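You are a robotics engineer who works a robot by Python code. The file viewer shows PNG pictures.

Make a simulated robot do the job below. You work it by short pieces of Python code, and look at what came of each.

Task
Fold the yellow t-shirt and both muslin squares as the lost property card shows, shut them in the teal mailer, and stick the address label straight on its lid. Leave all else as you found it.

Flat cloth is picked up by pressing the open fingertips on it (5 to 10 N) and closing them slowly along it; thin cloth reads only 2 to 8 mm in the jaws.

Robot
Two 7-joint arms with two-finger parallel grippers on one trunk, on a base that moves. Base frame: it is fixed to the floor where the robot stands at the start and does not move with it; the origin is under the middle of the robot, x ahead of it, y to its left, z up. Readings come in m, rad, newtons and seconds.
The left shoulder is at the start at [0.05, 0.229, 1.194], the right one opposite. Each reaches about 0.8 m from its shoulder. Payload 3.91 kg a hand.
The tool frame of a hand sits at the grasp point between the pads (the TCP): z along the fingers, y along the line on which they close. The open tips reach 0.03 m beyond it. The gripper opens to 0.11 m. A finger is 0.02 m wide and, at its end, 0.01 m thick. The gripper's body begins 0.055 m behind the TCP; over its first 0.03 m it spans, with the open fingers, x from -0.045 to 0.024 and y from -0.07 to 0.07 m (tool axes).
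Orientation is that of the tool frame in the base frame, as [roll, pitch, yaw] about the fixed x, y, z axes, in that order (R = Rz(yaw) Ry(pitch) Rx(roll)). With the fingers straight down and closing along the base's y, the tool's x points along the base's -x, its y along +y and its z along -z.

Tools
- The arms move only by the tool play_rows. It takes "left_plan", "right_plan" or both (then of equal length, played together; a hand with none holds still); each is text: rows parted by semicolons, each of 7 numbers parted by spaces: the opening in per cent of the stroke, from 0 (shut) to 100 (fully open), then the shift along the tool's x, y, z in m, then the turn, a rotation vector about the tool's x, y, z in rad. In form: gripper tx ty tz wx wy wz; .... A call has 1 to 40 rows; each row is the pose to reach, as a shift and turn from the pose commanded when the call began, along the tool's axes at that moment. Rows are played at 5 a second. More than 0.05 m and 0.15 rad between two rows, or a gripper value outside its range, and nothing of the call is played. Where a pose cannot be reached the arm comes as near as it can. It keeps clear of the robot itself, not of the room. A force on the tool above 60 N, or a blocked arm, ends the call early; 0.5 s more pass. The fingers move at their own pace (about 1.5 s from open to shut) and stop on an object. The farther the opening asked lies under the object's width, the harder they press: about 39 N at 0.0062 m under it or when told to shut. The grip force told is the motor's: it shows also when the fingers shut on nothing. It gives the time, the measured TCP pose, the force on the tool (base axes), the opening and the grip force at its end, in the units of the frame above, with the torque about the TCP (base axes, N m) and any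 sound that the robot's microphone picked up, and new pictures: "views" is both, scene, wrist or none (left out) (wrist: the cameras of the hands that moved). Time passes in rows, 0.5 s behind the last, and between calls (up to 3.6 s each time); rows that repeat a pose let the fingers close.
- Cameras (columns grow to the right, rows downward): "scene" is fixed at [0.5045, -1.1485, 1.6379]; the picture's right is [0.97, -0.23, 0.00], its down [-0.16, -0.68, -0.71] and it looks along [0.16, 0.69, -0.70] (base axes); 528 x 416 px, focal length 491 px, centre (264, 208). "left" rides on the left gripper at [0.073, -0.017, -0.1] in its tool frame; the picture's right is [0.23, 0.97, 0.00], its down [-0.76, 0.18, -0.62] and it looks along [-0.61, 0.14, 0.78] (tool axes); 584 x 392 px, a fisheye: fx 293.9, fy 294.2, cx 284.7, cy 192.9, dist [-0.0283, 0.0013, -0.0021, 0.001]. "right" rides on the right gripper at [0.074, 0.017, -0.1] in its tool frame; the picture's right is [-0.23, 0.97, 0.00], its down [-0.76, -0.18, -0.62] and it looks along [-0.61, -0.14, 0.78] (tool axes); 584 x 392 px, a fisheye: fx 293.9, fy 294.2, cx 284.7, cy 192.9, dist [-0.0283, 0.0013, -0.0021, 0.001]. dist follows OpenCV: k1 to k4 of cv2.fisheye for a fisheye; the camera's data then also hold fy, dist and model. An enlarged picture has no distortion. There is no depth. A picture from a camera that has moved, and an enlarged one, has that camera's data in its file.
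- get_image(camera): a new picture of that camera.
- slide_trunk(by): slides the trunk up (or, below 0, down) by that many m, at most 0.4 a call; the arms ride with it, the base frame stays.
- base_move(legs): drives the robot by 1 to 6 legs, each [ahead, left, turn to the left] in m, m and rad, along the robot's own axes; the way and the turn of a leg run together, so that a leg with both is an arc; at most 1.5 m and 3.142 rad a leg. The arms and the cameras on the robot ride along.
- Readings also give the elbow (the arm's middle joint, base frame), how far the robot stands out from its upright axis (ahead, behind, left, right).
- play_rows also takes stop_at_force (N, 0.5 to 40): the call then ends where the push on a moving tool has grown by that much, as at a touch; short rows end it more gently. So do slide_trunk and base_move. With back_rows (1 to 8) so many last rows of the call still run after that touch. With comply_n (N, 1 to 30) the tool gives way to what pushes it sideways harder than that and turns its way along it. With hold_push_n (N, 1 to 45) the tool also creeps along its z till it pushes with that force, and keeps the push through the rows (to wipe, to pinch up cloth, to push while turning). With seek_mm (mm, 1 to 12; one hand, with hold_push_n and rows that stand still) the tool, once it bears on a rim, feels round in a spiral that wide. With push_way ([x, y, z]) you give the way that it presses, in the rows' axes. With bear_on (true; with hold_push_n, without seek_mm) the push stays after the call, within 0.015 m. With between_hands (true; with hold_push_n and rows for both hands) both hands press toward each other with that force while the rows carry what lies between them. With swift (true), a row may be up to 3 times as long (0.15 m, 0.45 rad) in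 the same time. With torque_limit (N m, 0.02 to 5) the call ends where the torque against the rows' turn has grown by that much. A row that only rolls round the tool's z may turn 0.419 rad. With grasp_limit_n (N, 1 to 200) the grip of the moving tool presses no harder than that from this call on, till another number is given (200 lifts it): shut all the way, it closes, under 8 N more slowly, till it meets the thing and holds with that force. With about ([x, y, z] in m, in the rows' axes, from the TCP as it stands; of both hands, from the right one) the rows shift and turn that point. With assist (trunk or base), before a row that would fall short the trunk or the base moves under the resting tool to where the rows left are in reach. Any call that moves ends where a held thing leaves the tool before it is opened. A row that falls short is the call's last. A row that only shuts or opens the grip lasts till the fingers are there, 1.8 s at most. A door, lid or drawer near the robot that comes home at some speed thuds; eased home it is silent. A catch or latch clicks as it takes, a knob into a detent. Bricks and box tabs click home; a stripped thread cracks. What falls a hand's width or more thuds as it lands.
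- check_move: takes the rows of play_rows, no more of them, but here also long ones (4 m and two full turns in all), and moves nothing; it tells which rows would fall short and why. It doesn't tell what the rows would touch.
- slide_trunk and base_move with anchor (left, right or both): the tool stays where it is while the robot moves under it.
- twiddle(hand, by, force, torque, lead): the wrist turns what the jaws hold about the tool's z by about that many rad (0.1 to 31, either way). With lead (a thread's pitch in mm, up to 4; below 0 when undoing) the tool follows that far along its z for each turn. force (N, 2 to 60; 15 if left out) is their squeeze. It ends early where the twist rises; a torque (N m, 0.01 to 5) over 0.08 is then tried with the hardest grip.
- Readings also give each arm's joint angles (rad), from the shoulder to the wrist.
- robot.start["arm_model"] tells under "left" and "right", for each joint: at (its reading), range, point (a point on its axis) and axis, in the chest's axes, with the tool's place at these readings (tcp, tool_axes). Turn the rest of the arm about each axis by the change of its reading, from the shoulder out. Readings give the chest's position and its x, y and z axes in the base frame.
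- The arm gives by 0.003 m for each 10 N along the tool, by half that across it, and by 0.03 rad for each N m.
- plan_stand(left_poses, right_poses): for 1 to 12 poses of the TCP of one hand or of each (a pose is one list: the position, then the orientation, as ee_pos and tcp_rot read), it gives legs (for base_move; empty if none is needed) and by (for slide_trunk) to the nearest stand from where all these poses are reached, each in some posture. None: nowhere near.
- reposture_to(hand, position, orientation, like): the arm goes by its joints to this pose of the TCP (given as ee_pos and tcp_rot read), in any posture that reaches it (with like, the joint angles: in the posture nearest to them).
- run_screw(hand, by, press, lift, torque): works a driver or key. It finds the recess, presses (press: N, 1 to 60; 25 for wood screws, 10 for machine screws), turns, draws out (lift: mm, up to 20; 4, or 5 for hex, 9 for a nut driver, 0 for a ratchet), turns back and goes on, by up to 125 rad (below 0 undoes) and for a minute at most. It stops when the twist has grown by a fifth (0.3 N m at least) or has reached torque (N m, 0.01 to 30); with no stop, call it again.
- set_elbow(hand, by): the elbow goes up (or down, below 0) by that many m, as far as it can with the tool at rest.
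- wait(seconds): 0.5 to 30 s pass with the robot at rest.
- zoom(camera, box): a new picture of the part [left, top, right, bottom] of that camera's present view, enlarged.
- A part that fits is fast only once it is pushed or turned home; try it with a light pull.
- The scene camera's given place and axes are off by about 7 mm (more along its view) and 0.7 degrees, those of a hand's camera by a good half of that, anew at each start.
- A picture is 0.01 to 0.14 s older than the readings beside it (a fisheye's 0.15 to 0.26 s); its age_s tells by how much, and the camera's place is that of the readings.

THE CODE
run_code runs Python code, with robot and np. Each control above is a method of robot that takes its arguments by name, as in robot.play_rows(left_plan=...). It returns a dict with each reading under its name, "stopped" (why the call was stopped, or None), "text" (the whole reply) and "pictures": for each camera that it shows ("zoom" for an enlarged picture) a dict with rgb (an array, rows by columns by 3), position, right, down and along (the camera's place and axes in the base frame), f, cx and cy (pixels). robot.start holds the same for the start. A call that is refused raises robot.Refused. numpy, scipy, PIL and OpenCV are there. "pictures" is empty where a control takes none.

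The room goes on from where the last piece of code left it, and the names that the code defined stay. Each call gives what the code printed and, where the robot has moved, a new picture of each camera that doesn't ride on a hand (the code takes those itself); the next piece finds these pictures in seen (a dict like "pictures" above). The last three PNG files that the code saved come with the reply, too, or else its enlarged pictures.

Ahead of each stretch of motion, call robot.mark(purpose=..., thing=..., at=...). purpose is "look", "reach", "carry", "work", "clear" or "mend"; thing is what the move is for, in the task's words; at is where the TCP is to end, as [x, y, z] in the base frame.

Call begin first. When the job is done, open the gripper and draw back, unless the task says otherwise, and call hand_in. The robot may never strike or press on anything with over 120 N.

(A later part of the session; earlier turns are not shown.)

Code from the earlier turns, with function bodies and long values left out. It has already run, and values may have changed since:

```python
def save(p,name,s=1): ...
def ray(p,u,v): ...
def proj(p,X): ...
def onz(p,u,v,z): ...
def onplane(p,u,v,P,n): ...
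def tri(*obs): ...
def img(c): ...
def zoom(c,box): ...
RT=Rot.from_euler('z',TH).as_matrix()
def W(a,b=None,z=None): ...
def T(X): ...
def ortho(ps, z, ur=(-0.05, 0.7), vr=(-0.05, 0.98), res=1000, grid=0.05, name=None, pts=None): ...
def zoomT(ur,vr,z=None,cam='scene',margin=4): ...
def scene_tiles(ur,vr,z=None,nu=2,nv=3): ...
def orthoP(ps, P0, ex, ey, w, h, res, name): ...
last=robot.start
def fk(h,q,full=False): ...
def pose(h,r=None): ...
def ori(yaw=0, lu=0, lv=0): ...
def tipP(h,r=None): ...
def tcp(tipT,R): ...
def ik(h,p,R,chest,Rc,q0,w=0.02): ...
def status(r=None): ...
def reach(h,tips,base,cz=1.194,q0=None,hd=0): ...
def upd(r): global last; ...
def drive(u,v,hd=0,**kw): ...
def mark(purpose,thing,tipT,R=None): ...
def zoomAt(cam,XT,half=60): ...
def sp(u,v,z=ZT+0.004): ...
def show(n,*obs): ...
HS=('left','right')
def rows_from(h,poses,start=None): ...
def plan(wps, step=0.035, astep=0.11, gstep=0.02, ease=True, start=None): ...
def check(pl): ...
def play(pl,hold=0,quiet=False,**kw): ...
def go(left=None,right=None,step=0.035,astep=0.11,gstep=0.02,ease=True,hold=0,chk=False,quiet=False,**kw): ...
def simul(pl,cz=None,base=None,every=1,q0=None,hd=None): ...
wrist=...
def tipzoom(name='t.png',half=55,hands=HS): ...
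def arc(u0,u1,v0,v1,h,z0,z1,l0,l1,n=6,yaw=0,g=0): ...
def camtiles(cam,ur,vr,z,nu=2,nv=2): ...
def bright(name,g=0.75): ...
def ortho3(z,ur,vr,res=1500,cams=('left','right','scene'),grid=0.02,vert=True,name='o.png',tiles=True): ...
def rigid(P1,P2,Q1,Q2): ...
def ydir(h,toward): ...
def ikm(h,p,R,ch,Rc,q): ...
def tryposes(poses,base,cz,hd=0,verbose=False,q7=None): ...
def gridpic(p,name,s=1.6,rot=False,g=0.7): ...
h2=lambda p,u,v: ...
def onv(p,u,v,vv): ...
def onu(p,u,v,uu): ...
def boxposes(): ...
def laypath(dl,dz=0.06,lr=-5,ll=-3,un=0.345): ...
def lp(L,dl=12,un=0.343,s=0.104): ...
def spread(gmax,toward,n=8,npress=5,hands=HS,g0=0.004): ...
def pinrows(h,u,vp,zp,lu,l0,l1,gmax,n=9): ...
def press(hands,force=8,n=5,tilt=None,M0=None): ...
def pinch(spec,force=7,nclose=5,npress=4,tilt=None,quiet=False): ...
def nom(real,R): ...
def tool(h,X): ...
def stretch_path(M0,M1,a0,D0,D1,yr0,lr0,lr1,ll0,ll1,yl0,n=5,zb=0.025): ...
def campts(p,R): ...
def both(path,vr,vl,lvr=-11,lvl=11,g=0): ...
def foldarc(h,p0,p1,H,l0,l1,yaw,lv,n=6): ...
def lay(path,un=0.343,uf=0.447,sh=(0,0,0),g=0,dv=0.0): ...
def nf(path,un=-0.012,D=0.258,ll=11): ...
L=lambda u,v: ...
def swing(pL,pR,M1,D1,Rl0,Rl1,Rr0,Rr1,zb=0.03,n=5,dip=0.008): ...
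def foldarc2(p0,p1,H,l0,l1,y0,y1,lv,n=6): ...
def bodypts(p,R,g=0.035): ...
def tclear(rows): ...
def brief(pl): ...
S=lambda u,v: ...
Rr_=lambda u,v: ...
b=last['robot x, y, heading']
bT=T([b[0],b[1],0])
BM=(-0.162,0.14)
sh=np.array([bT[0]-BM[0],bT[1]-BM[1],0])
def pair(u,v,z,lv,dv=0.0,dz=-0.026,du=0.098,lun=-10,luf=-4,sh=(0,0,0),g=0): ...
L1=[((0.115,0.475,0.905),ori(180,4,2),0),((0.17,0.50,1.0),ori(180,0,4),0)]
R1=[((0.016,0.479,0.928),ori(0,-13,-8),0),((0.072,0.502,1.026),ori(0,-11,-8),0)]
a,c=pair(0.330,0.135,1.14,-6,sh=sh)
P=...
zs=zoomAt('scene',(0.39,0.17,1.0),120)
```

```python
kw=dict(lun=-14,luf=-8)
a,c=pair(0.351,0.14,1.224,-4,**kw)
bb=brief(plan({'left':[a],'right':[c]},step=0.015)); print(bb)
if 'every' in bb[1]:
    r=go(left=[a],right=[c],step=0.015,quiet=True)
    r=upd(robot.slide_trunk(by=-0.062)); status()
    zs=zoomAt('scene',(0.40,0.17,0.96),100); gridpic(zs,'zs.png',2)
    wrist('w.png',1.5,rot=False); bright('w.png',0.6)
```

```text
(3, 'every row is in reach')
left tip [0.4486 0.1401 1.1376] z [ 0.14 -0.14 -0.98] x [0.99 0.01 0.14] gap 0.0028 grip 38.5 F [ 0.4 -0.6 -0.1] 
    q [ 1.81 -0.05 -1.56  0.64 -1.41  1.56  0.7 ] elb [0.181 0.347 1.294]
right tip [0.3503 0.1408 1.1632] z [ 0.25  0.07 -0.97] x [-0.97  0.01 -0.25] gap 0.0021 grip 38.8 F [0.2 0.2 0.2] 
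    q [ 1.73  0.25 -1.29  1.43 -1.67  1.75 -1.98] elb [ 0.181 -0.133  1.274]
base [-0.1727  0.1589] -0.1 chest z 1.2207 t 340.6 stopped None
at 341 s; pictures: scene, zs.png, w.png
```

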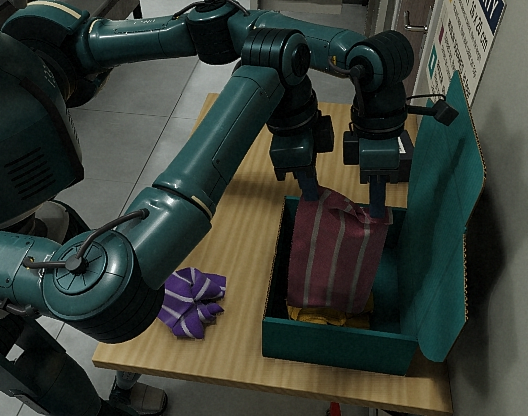

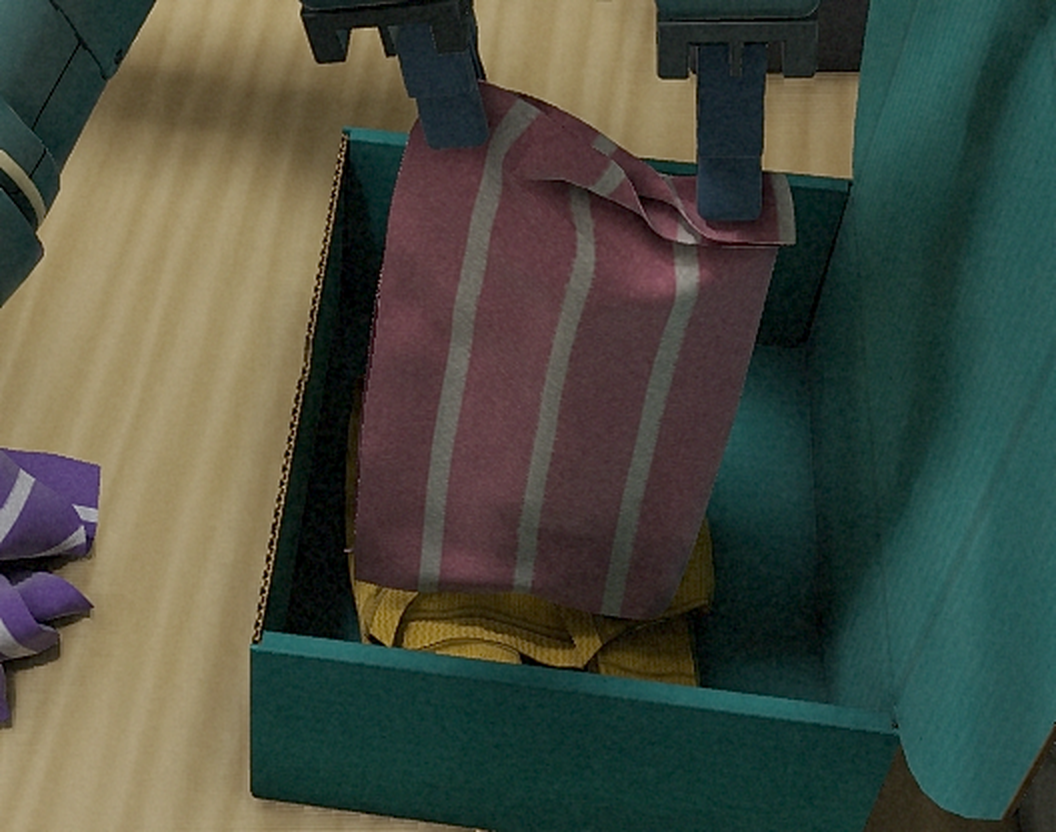

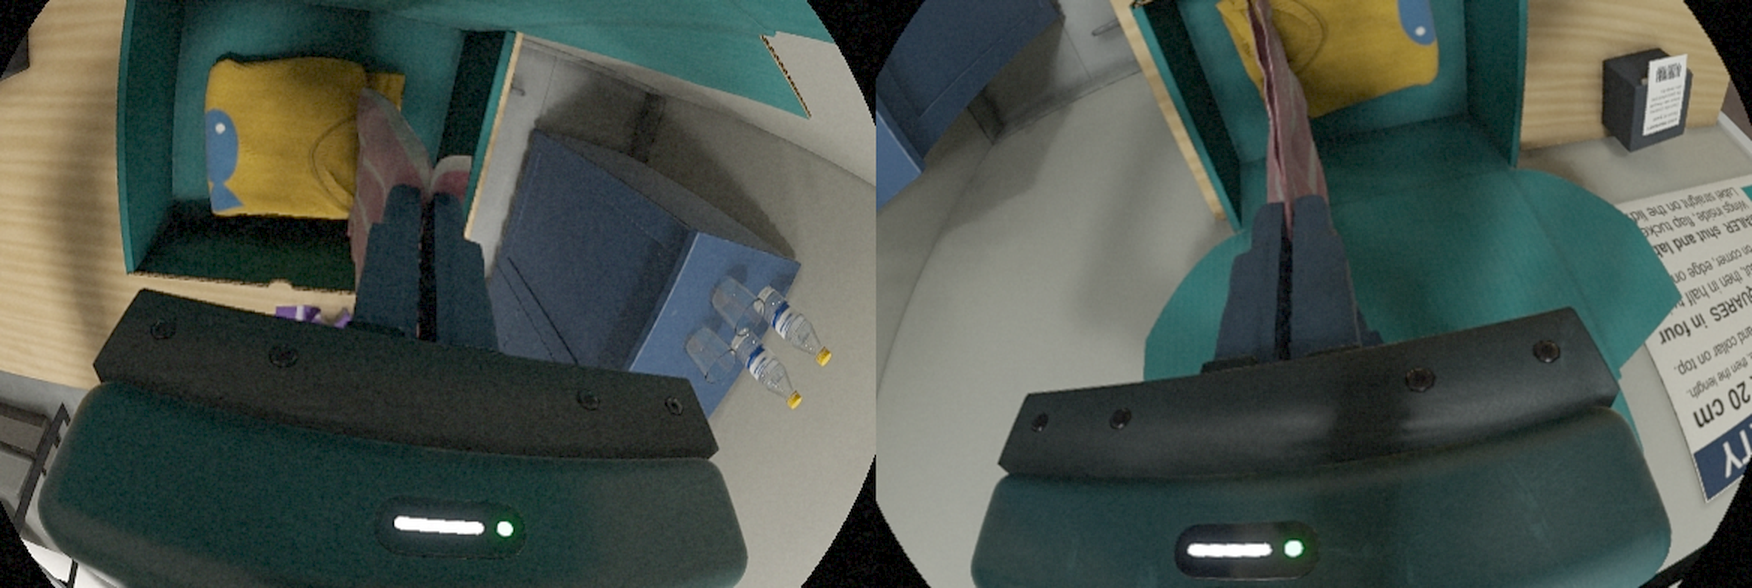

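```python
P=[pair(0.351,v,z,lv,**kw) for v,z,lv in ((0.138,1.146,-4),(0.172,1.132,-3),(0.225,1.085,-2),(0.283,1.025,-1))]
wl=[p[0] for p in P]; wr=[p[1] for p in P]
bb=brief(plan({'left':wl,'right':wr},step=0.02)); print(bb)
if 'every' in bb[1]:
    mark('carry','pink muslin square into the mailer',wr[-1][0],wr[-1][1])
    r=go(left=wl,right=wr,step=0.02)
    zs=zoomAt('scene',(0.40,0.19,0.9),65); gridpic(zs,'zs.png',2)
    wrist('w.png',1.5,rot=False); bright('w.png',0.6)
    ortho3(0.864,(0.29,0.53),(0.07,0.33),res=2000,vert=False)
```

```text
(12, 'every row is in reach')
left joints allow a turn about the tool's z of: [3.665, -2.269]
right joints allow a turn about the tool's z of: [1.571, -1.047]
left tip [0.4486 0.2836 0.9982] z [ 0.14 -0.19 -0.97] x [0.99 0.02 0.14] gap 0.0028 grip 39.2 F [ 0.4 -0.7  0.1] 
    q [ 1.58  0.44 -1.61  1.11 -1.48  1.31  0.67] elb [0.171 0.497 1.221]
right tip [0.3505 0.282  1.0243] z [ 0.23  0.02 -0.97] x [-0.97 -0.   -0.23] gap 0.0021 grip 39.0 F [ 0.3 -0.1  0.2] 
    q [ 1.56 -0.18 -1.49  1.06 -1.84  1.54 -1.91] elb [0.182 0.002 1.219]
base [-0.1726  0.159 ] -0.1 chest z 1.2207 t 344.4 stopped None
at 345 s; pictures: scene, zs.png, w.png, o.png
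```

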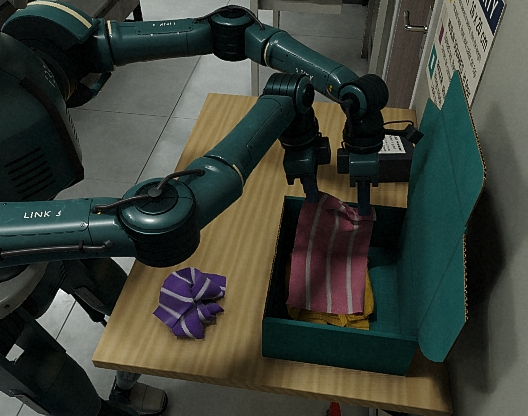

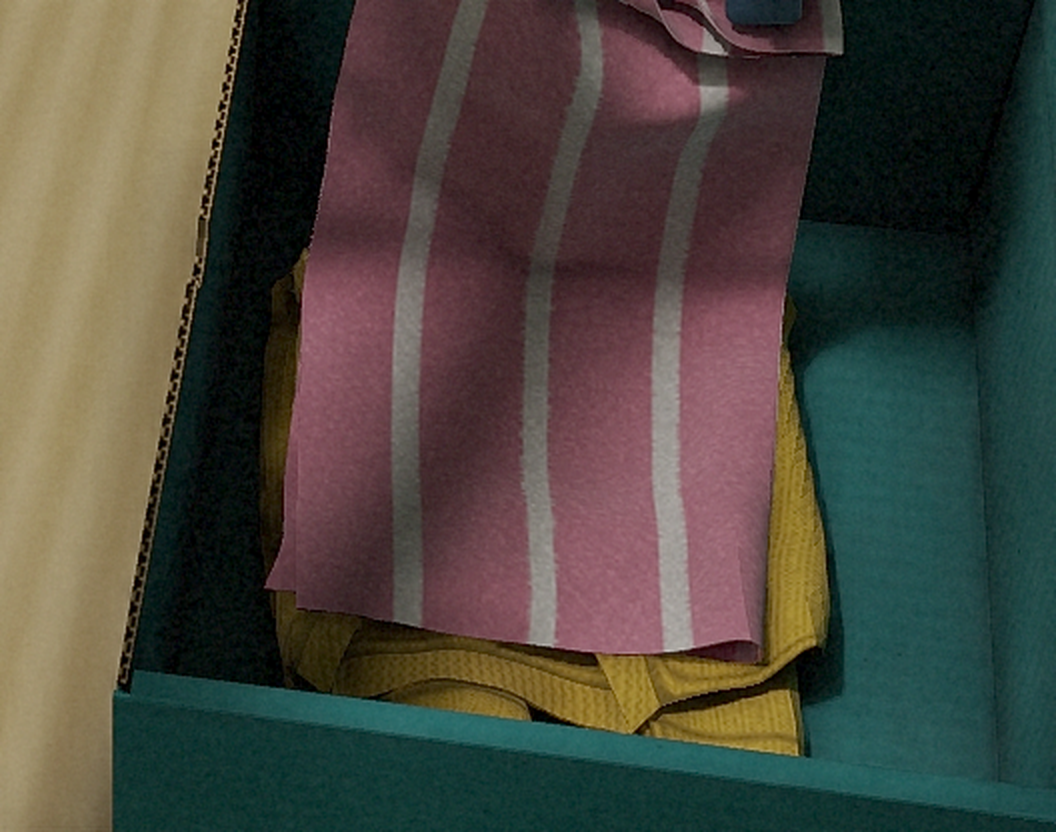

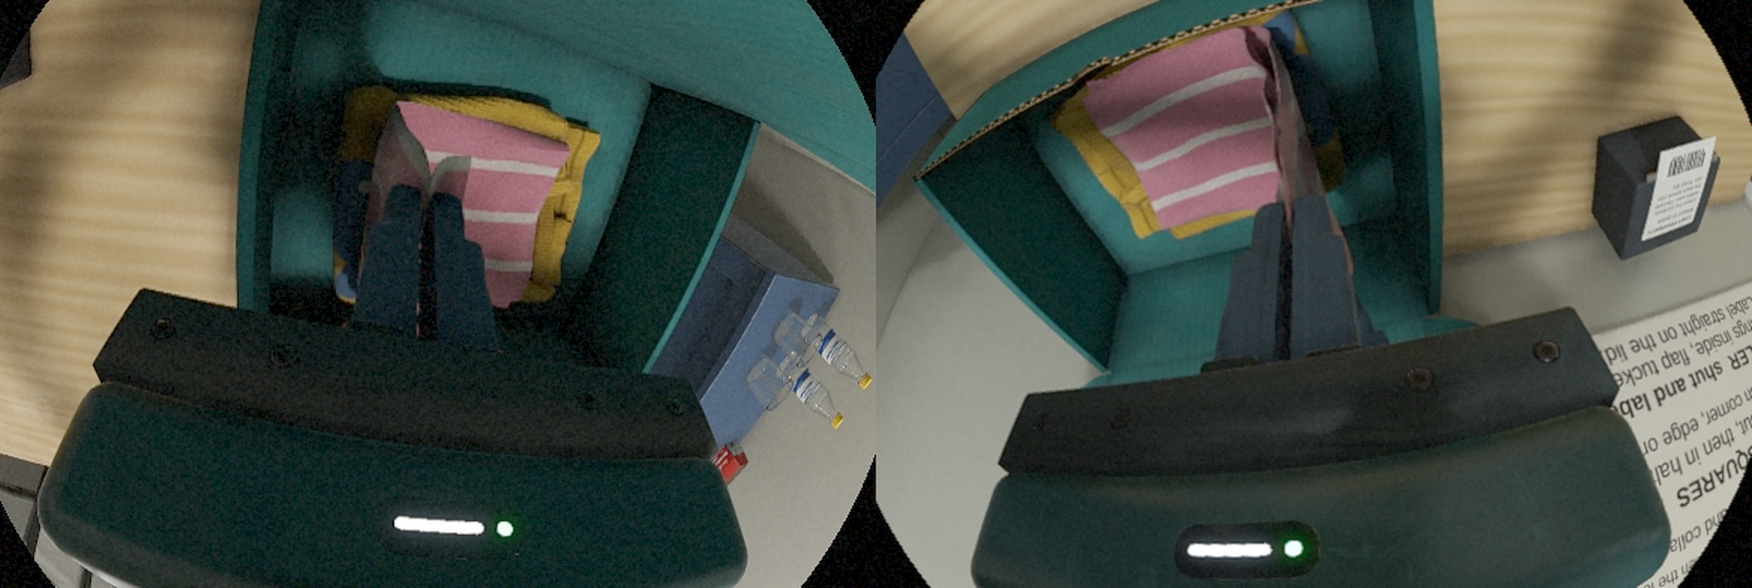

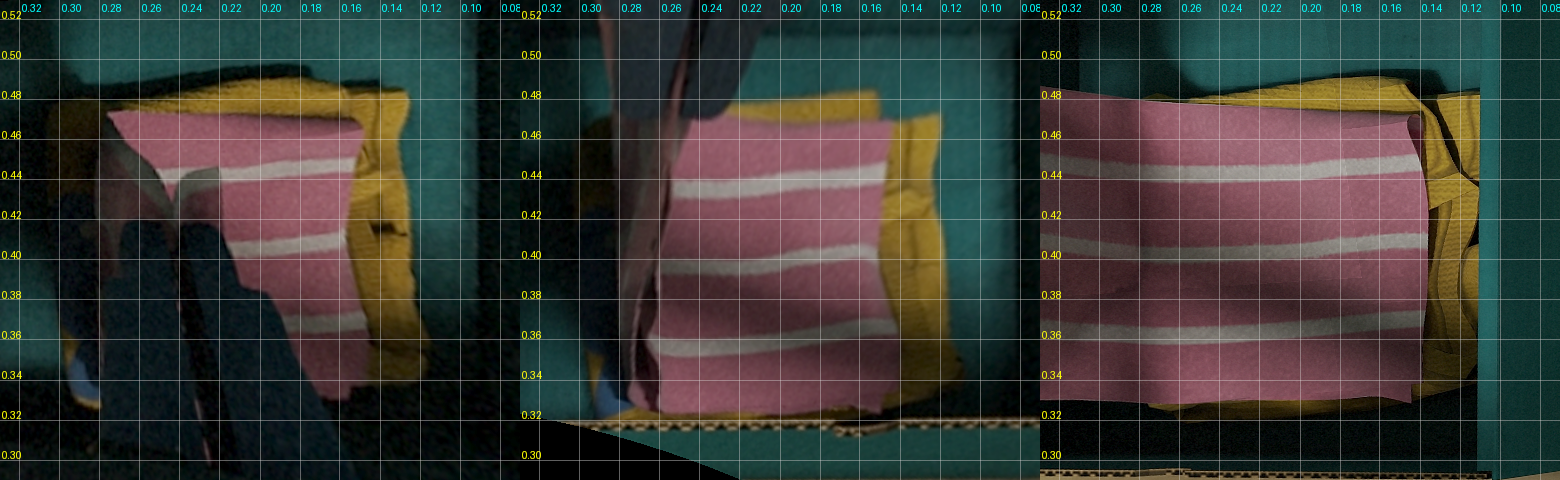

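```python
wr=[((0.349,0.279,1.0),ori(0,-14,-3),0),((0.346,0.252,0.972),ori(0,-13,-6),0),((0.342,0.212,0.938),ori(0,-12,-9),0),((0.338,0.183,0.905),ori(0,-11,-11),0),((0.337,0.168,0.884),ori(0,-11,-12),0)]
wl=[((0.448,0.281,0.974),ori(180,-8,9),0),((0.447,0.26,0.948),ori(180,-7,6),0),((0.446,0.232,0.92),ori(180,-6,3),0),((0.445,0.21,0.894),ori(180,-5,1),0),((0.445,0.199,0.878),ori(180,-5,0),0)]
bb=brief(plan({'left':wl,'right':wr},step=0.018)); print(bb)
if 'every' in bb[1]:
    mark('work','pink muslin square: second fold in half',wr[-1][0],wr[-1][1])
    r=go(left=wl,right=wr,step=0.018)
    M0={h:np.array(r[h+'_moment']) for h in HS}
    zs=zoomAt('scene',(0.40,0.19,0.88),60); gridpic(zs,'zs.png',2,g=0.55)
    wrist('w.png',1.5,rot=False); bright('w.png',0.5)
```

```text
(12, 'every row is in reach')
left joints allow a turn about the tool's z of: [3.665, -2.269]
right joints allow a turn about the tool's z of: [5.411, -1.047]
left tip [0.4438 0.198  0.8773] z [ 0.09 -0.   -1.  ] x [ 1.   -0.    0.09] gap 0.0028 grip 38.7 F [-2.5 -2.2  0.4] 
    q [ 1.4   0.02 -1.74  0.7  -1.61  1.26  0.71] elb [0.188 0.37  1.167]
right tip [0.3376 0.168  0.884 ] z [ 0.2   0.2  -0.96] x [-0.98  0.02 -0.2 ] gap 0.0021 grip 38.5 F [2.9 1.9 0.6] 
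    q [ 1.26  0.3  -1.56  1.49 -1.97  1.21 -1.92] elb [ 0.169 -0.147  1.131]
base [-0.1726  0.159 ] -0.1 chest z 1.221 t 347.3 stopped None
at 347 s; pictures: scene, zs.png, w.png
```

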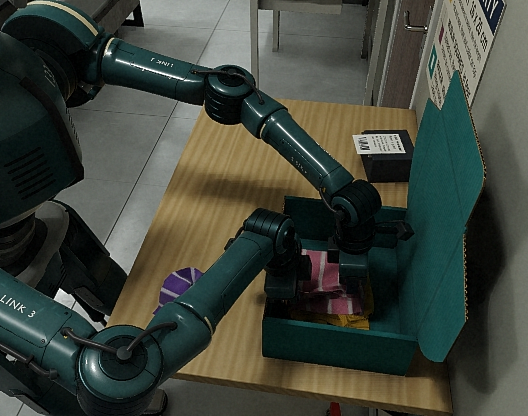

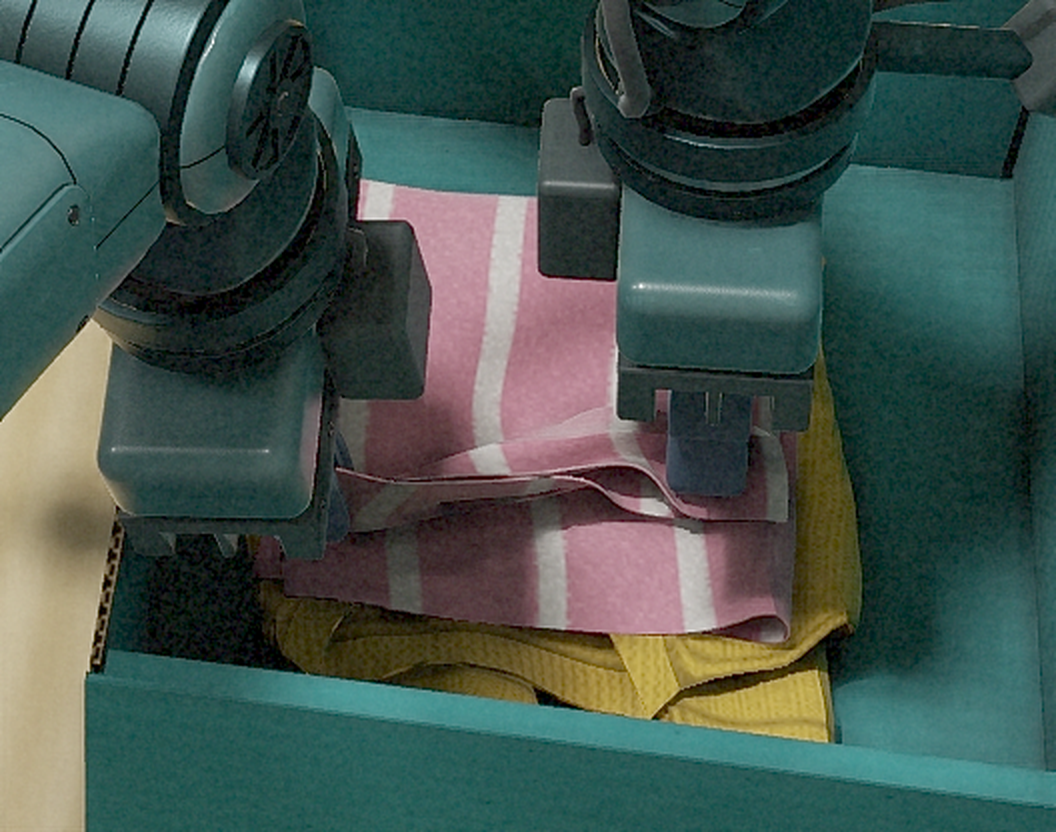

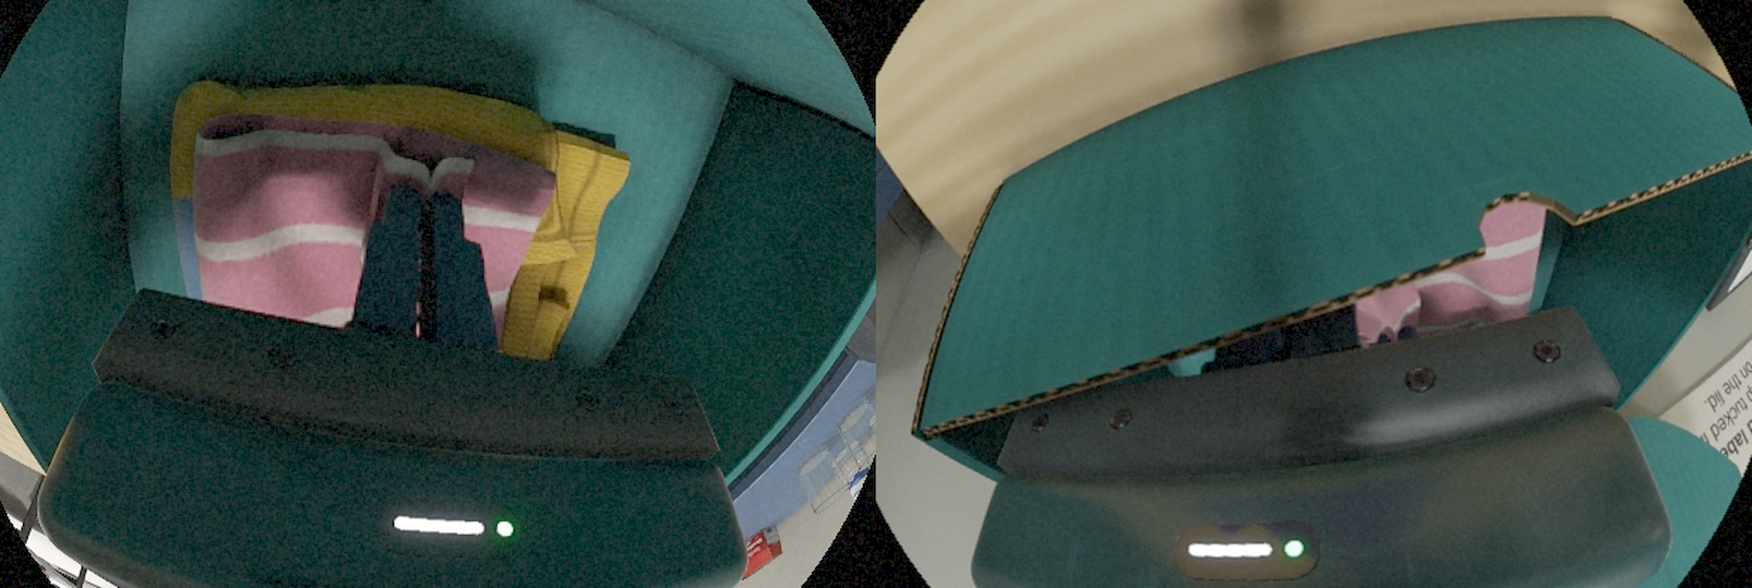

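```python
a=zoom('left',[110,40,410,260]); gridpic(a,'z1.png',2,g=0.45)
ortho3(0.866,(0.30,0.52),(0.10,0.33),res=2500,vert=False,cams=('left','scene')); bright('o.png',0.75)
```

```text
at 347 s; pictures: z1.png, o.png
```

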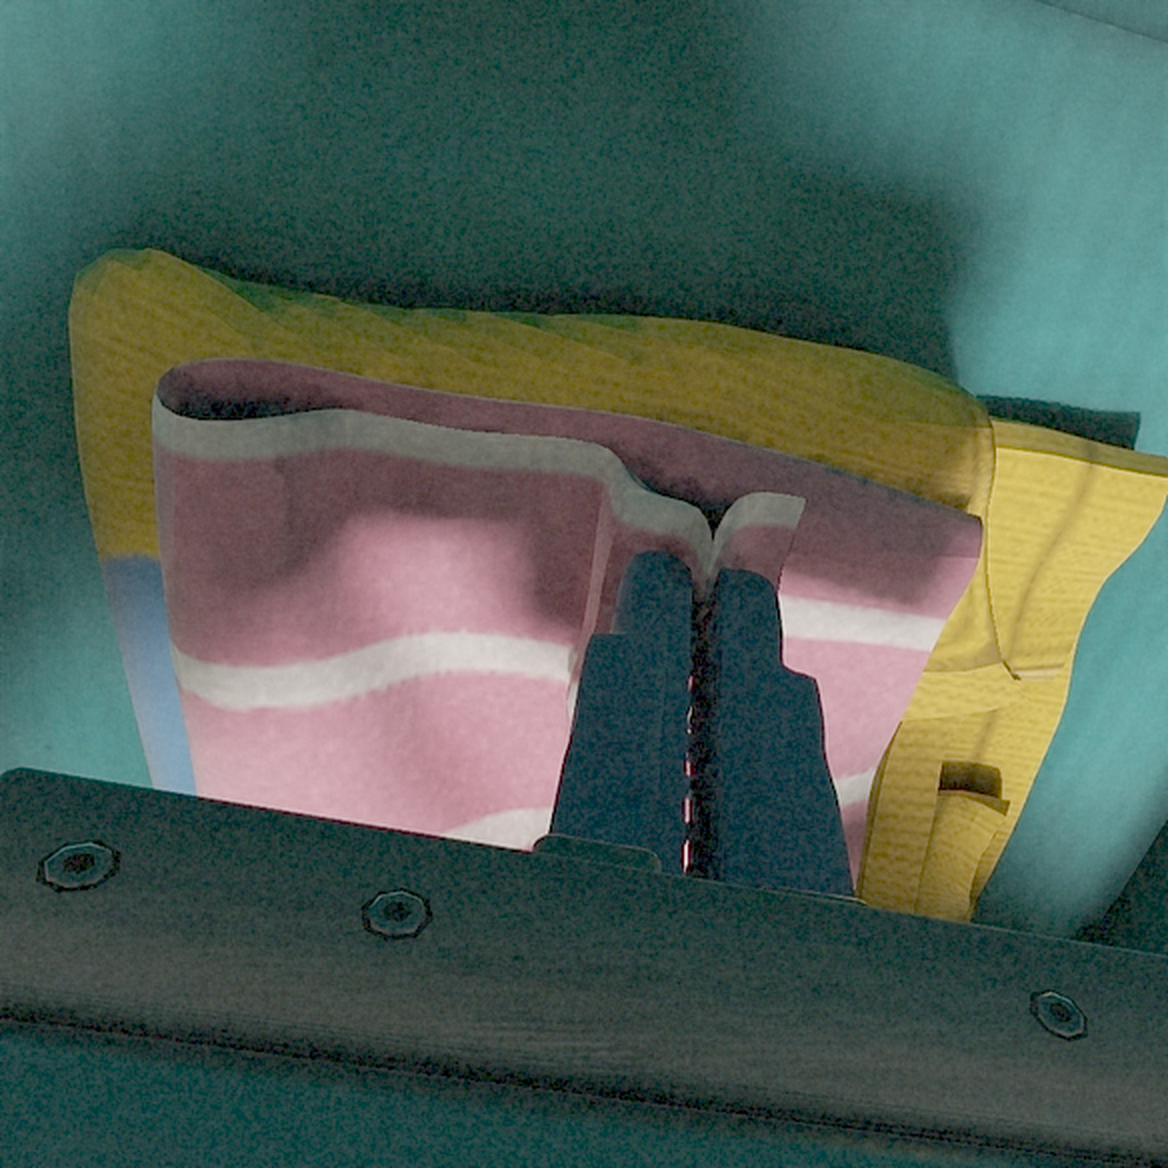

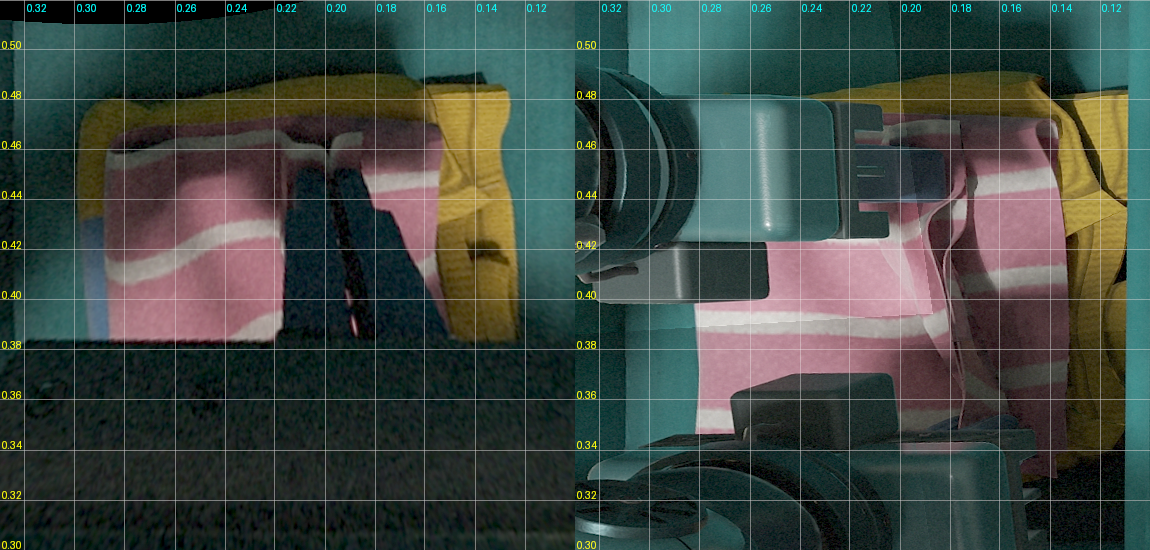

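```python
p,R=pose('left'); rows=[(p,R,0)]*4
for g in np.linspace(0.014,0.044,6): rows.append((p+RT@np.array([0.002*g/0.044,-0.017*g/0.044,0]),R,g))
rows+=[rows[-1]]
mark('work','pink muslin square: smooth the corner flat',(0.446,0.181,0.865),R)
r=play({'left':rows},hold_push_n=2.5)
zs=zoomAt('scene',(0.40,0.19,0.88),60); gridpic(zs,'zs.png',2,g=0.55)
a=zoom('left',[110,40,410,260]); gridpic(a,'z1.png',1.6,g=0.45)
```

```text
left joints allow a turn about the tool's z of: [3.665, -2.269]
left tip [0.4476 0.1822 0.8714] z [ 0.08  0.   -1.  ] x [ 1.   -0.    0.08] gap 0.0441 grip 0.2 F [ 0.5 -0.7  0.5] 
    q [ 1.38 -0.08 -1.73  0.55 -1.6   1.27  0.66] elb [0.183 0.34  1.161]
right tip [0.3365 0.1678 0.8842] z [ 0.19  0.2  -0.96] x [-0.98  0.02 -0.19] gap 0.0021 grip 39.0 F [0.5 0.3 0.9] 
    q [ 1.27  0.3  -1.56  1.49 -1.97  1.21 -1.92] elb [ 0.169 -0.147  1.131]
base [-0.1726  0.159 ] -0.1 chest z 1.221 t 350.0 stopped None
at 350 s; pictures: scene, zs.png, z1.png
```

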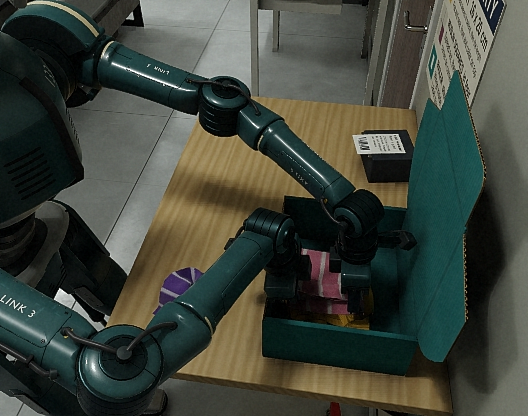

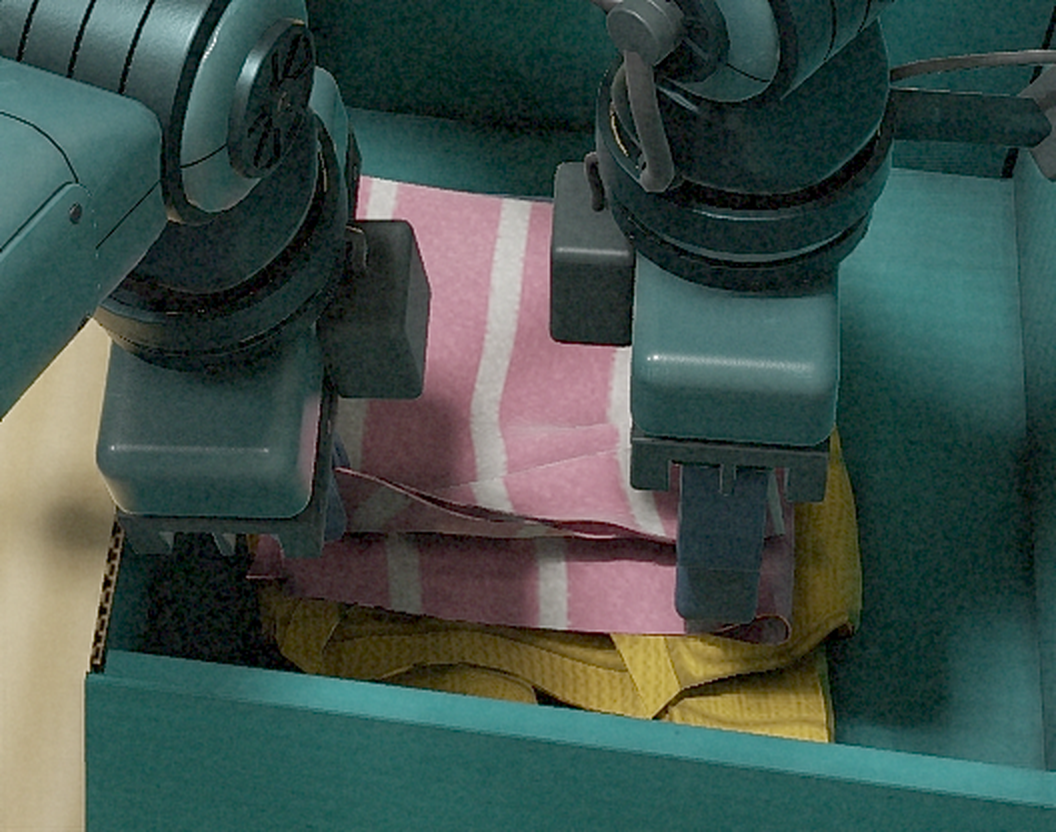

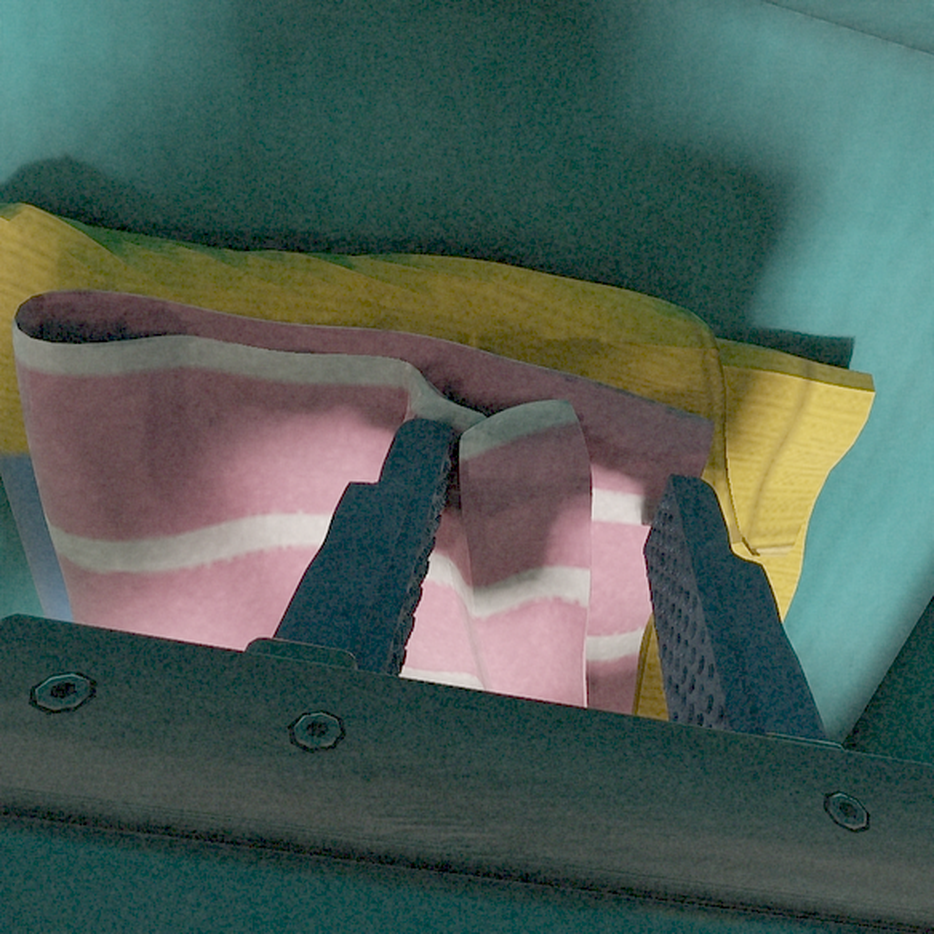

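```python
p,R=pose('left'); t0=tipP('left')
r=go(left=[(t0+[0,0.001,0.016],R,0.044),((0.447,0.194,0.887),R,0.021),((0.447,0.194,0.866),R,0.021)],step=0.012,gstep=0.012,quiet=True)
o=press(['left'],force=4,n=6,M0=M0)
a=zoom('left',[110,40,410,260]); gridpic(a,'z1.png',1.6,g=0.45)
```

```text
left tip [0.4469 0.1934 0.8588] F [-0.2  0.6 -2. ] M [0.097 0.09  0.038] y off -0.0588 ydir [ 0.    -1.    -0.004]
at 354 s; pictures: scene, z1.png
```

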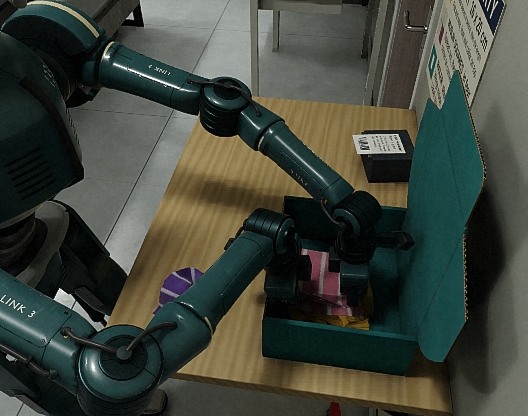

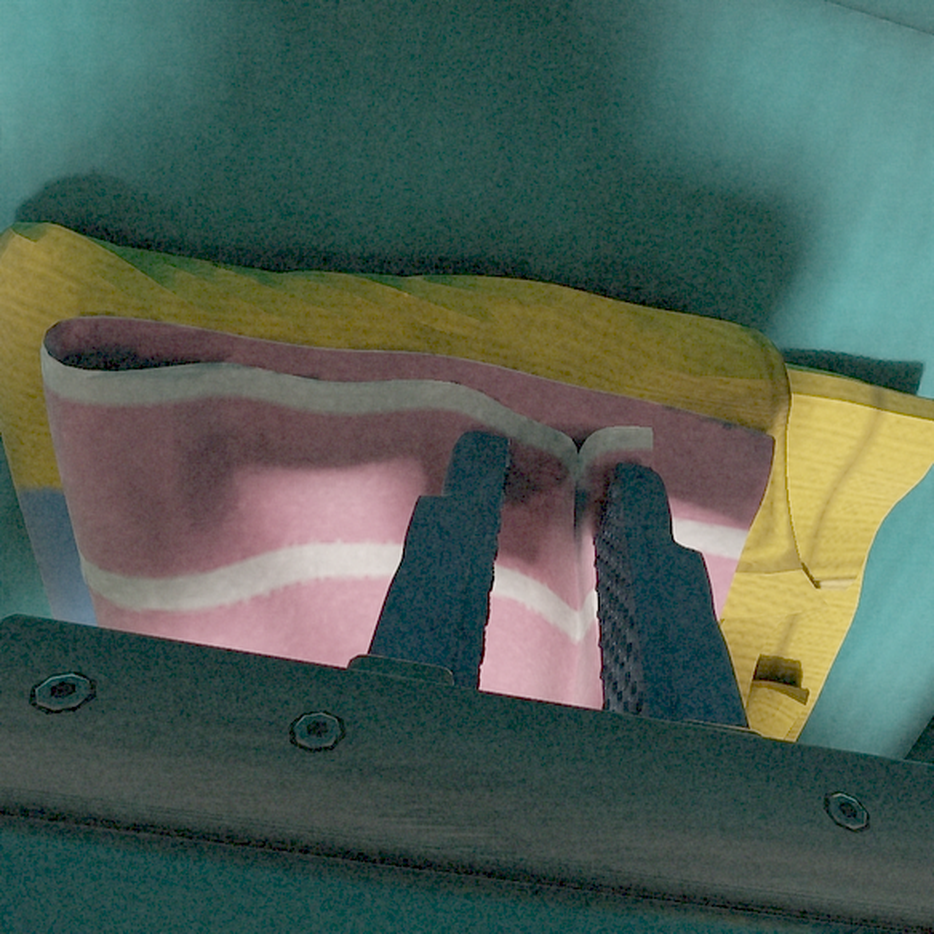

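```python
p,R=pose('left'); rows=[(p,R,0.021)]*2
for g in np.linspace(0.026,0.048,6): rows.append((p+RT@np.array([0,-(g-0.021)/2,0]),R,g))
rows+=[rows[-1]]
r=play({'left':rows},hold_push_n=4.5)
zs=zoomAt('scene',(0.40,0.19,0.88),60); gridpic(zs,'zs.png',2,g=0.55)
a=zoom('left',[110,40,410,260]); gridpic(a,'z1.png',1.6,g=0.45)
```

```text
left joints allow a turn about the tool's z of: [3.491, -2.269]
left tip [0.4473 0.1812 0.8566] z [ 0.08  0.01 -1.  ] x [1.   0.   0.08] gap 0.0479 grip 0.2 F [-0.3  0.4  3.9] 
    q [ 1.35 -0.11 -1.74  0.48 -1.61  1.25  0.63] elb [0.18  0.329 1.152]
right tip [0.3363 0.1677 0.8843] z [ 0.19  0.2  -0.96] x [-0.98  0.02 -0.19] gap 0.0021 grip 38.6 F [0.9 0.2 0.7] 
    q [ 1.27  0.3  -1.56  1.49 -1.97  1.21 -1.92] elb [ 0.169 -0.147  1.131]
base [-0.1726  0.159 ] -0.1 chest z 1.221 t 356.1 stopped None
at 357 s; pictures: scene, zs.png, z1.png
```

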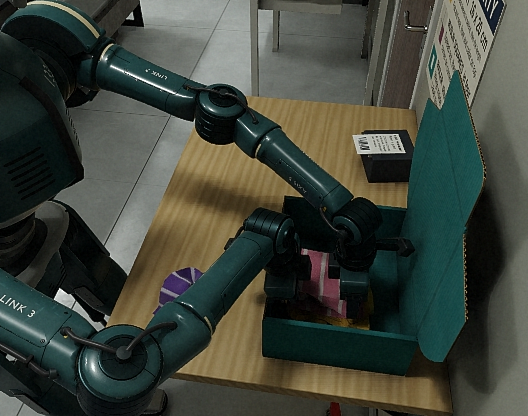

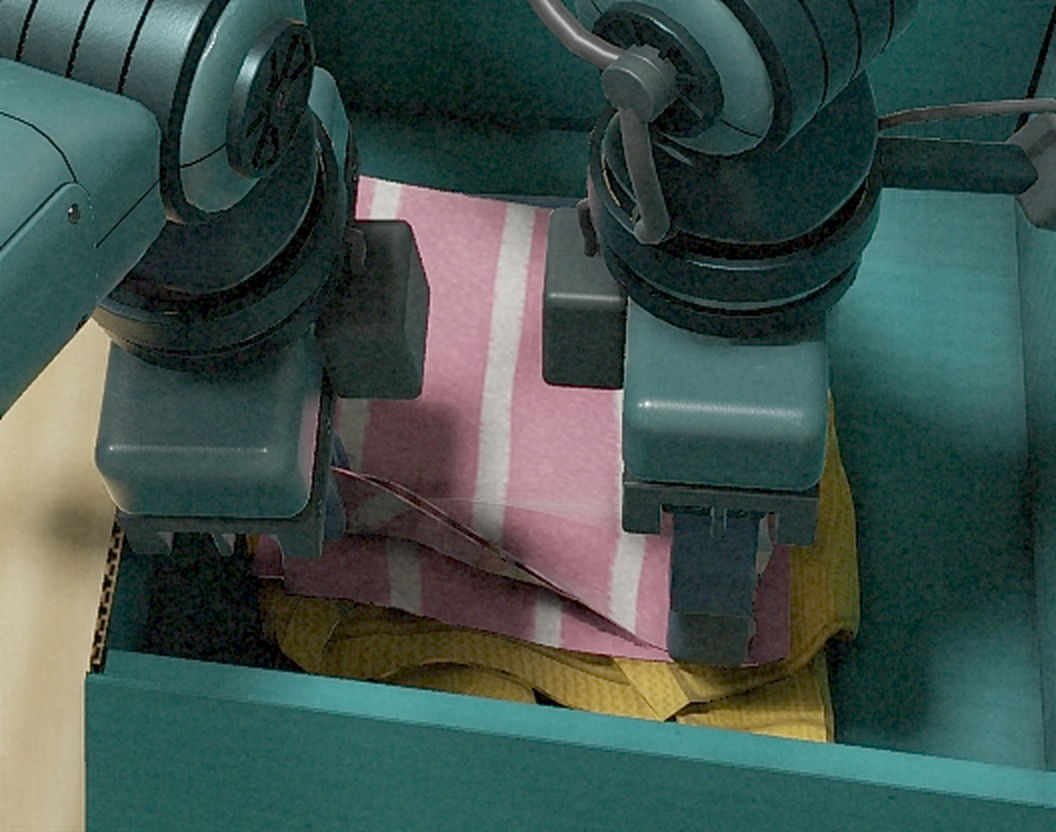

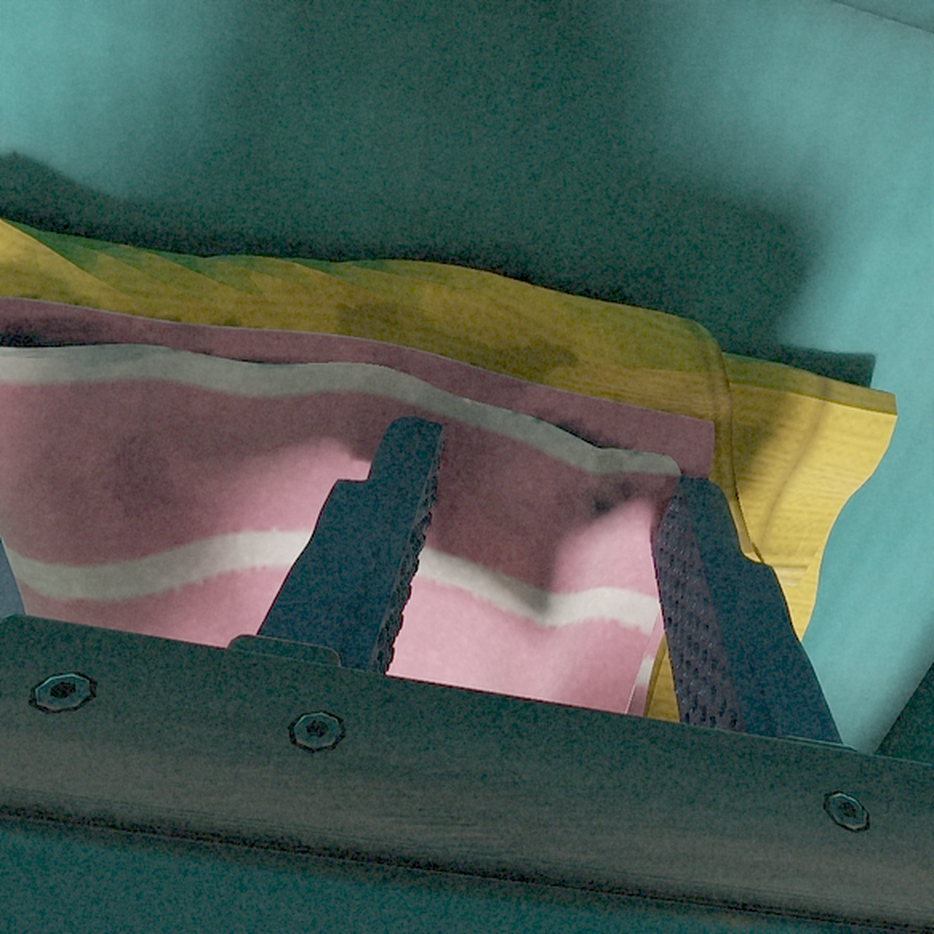

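```python
Rr0=pose('right')[1]; Rl0=pose('left')[1]; pr_=tipP('right'); pl_=tipP('left')
mark('clear','pink muslin square',(0.335,0.16,1.0),Rr0)
r=go(right=[(pr_+[0,0,0.001],Rr0,0.014)],gstep=0.007,quiet=True)
r=go(right=[(pr_+[0,-0.022,0.005],Rr0,0.014)],step=0.011,quiet=True)
wl=[(pl_+[-0.002,0,0.03],Rl0,0.048),((0.43,0.20,1.0),ori(180,-7,4),0.048)]
wr=[(pr_+[0,-0.027,0.035],Rr0,0.016),((0.325,0.16,1.01),ori(0,-11,-10),0.03)]
r=go(left=wl,right=wr,step=[0.018,0.035])
zs=zoomAt('scene',(0.40,0.20,0.87),60); gridpic(zs,'zs.png',2,g=0.55)
a=zoomAt('left',(0.40,0.21,0.87),130); gridpic(a,'z1.png',1.6,g=0.5)
ortho3(0.866,(0.29,0.53),(0.07,0.33),res=2000,vert=False)
```

```text
left joints allow a turn about the tool's z of: [3.84, -2.094]
right joints allow a turn about the tool's z of: [5.236, -1.047]
left tip [0.4292 0.2002 0.9984] z [ 0.12 -0.08 -0.99] x [0.99 0.   0.12] gap 0.0483 grip 0.1 F [ 0.3 -0.8 -0.3] 
    q [ 1.6   0.21 -1.65  1.06 -1.55  1.38  0.85] elb [0.189 0.429 1.229]
right tip [0.3251 0.1599 1.0104] z [ 0.19  0.18 -0.97] x [-0.98  0.01 -0.19] gap 0.0283 grip 0.0 F [ 0.5 -0.   0.4] 
    q [ 1.48  0.34 -1.44  1.63 -1.78  1.44 -1.87] elb [ 0.178 -0.16   1.195]
base [-0.1726  0.159 ] -0.1 chest z 1.221 t 360.9 stopped None
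at 361 s; pictures: scene, zs.png, z1.png, o.png
```

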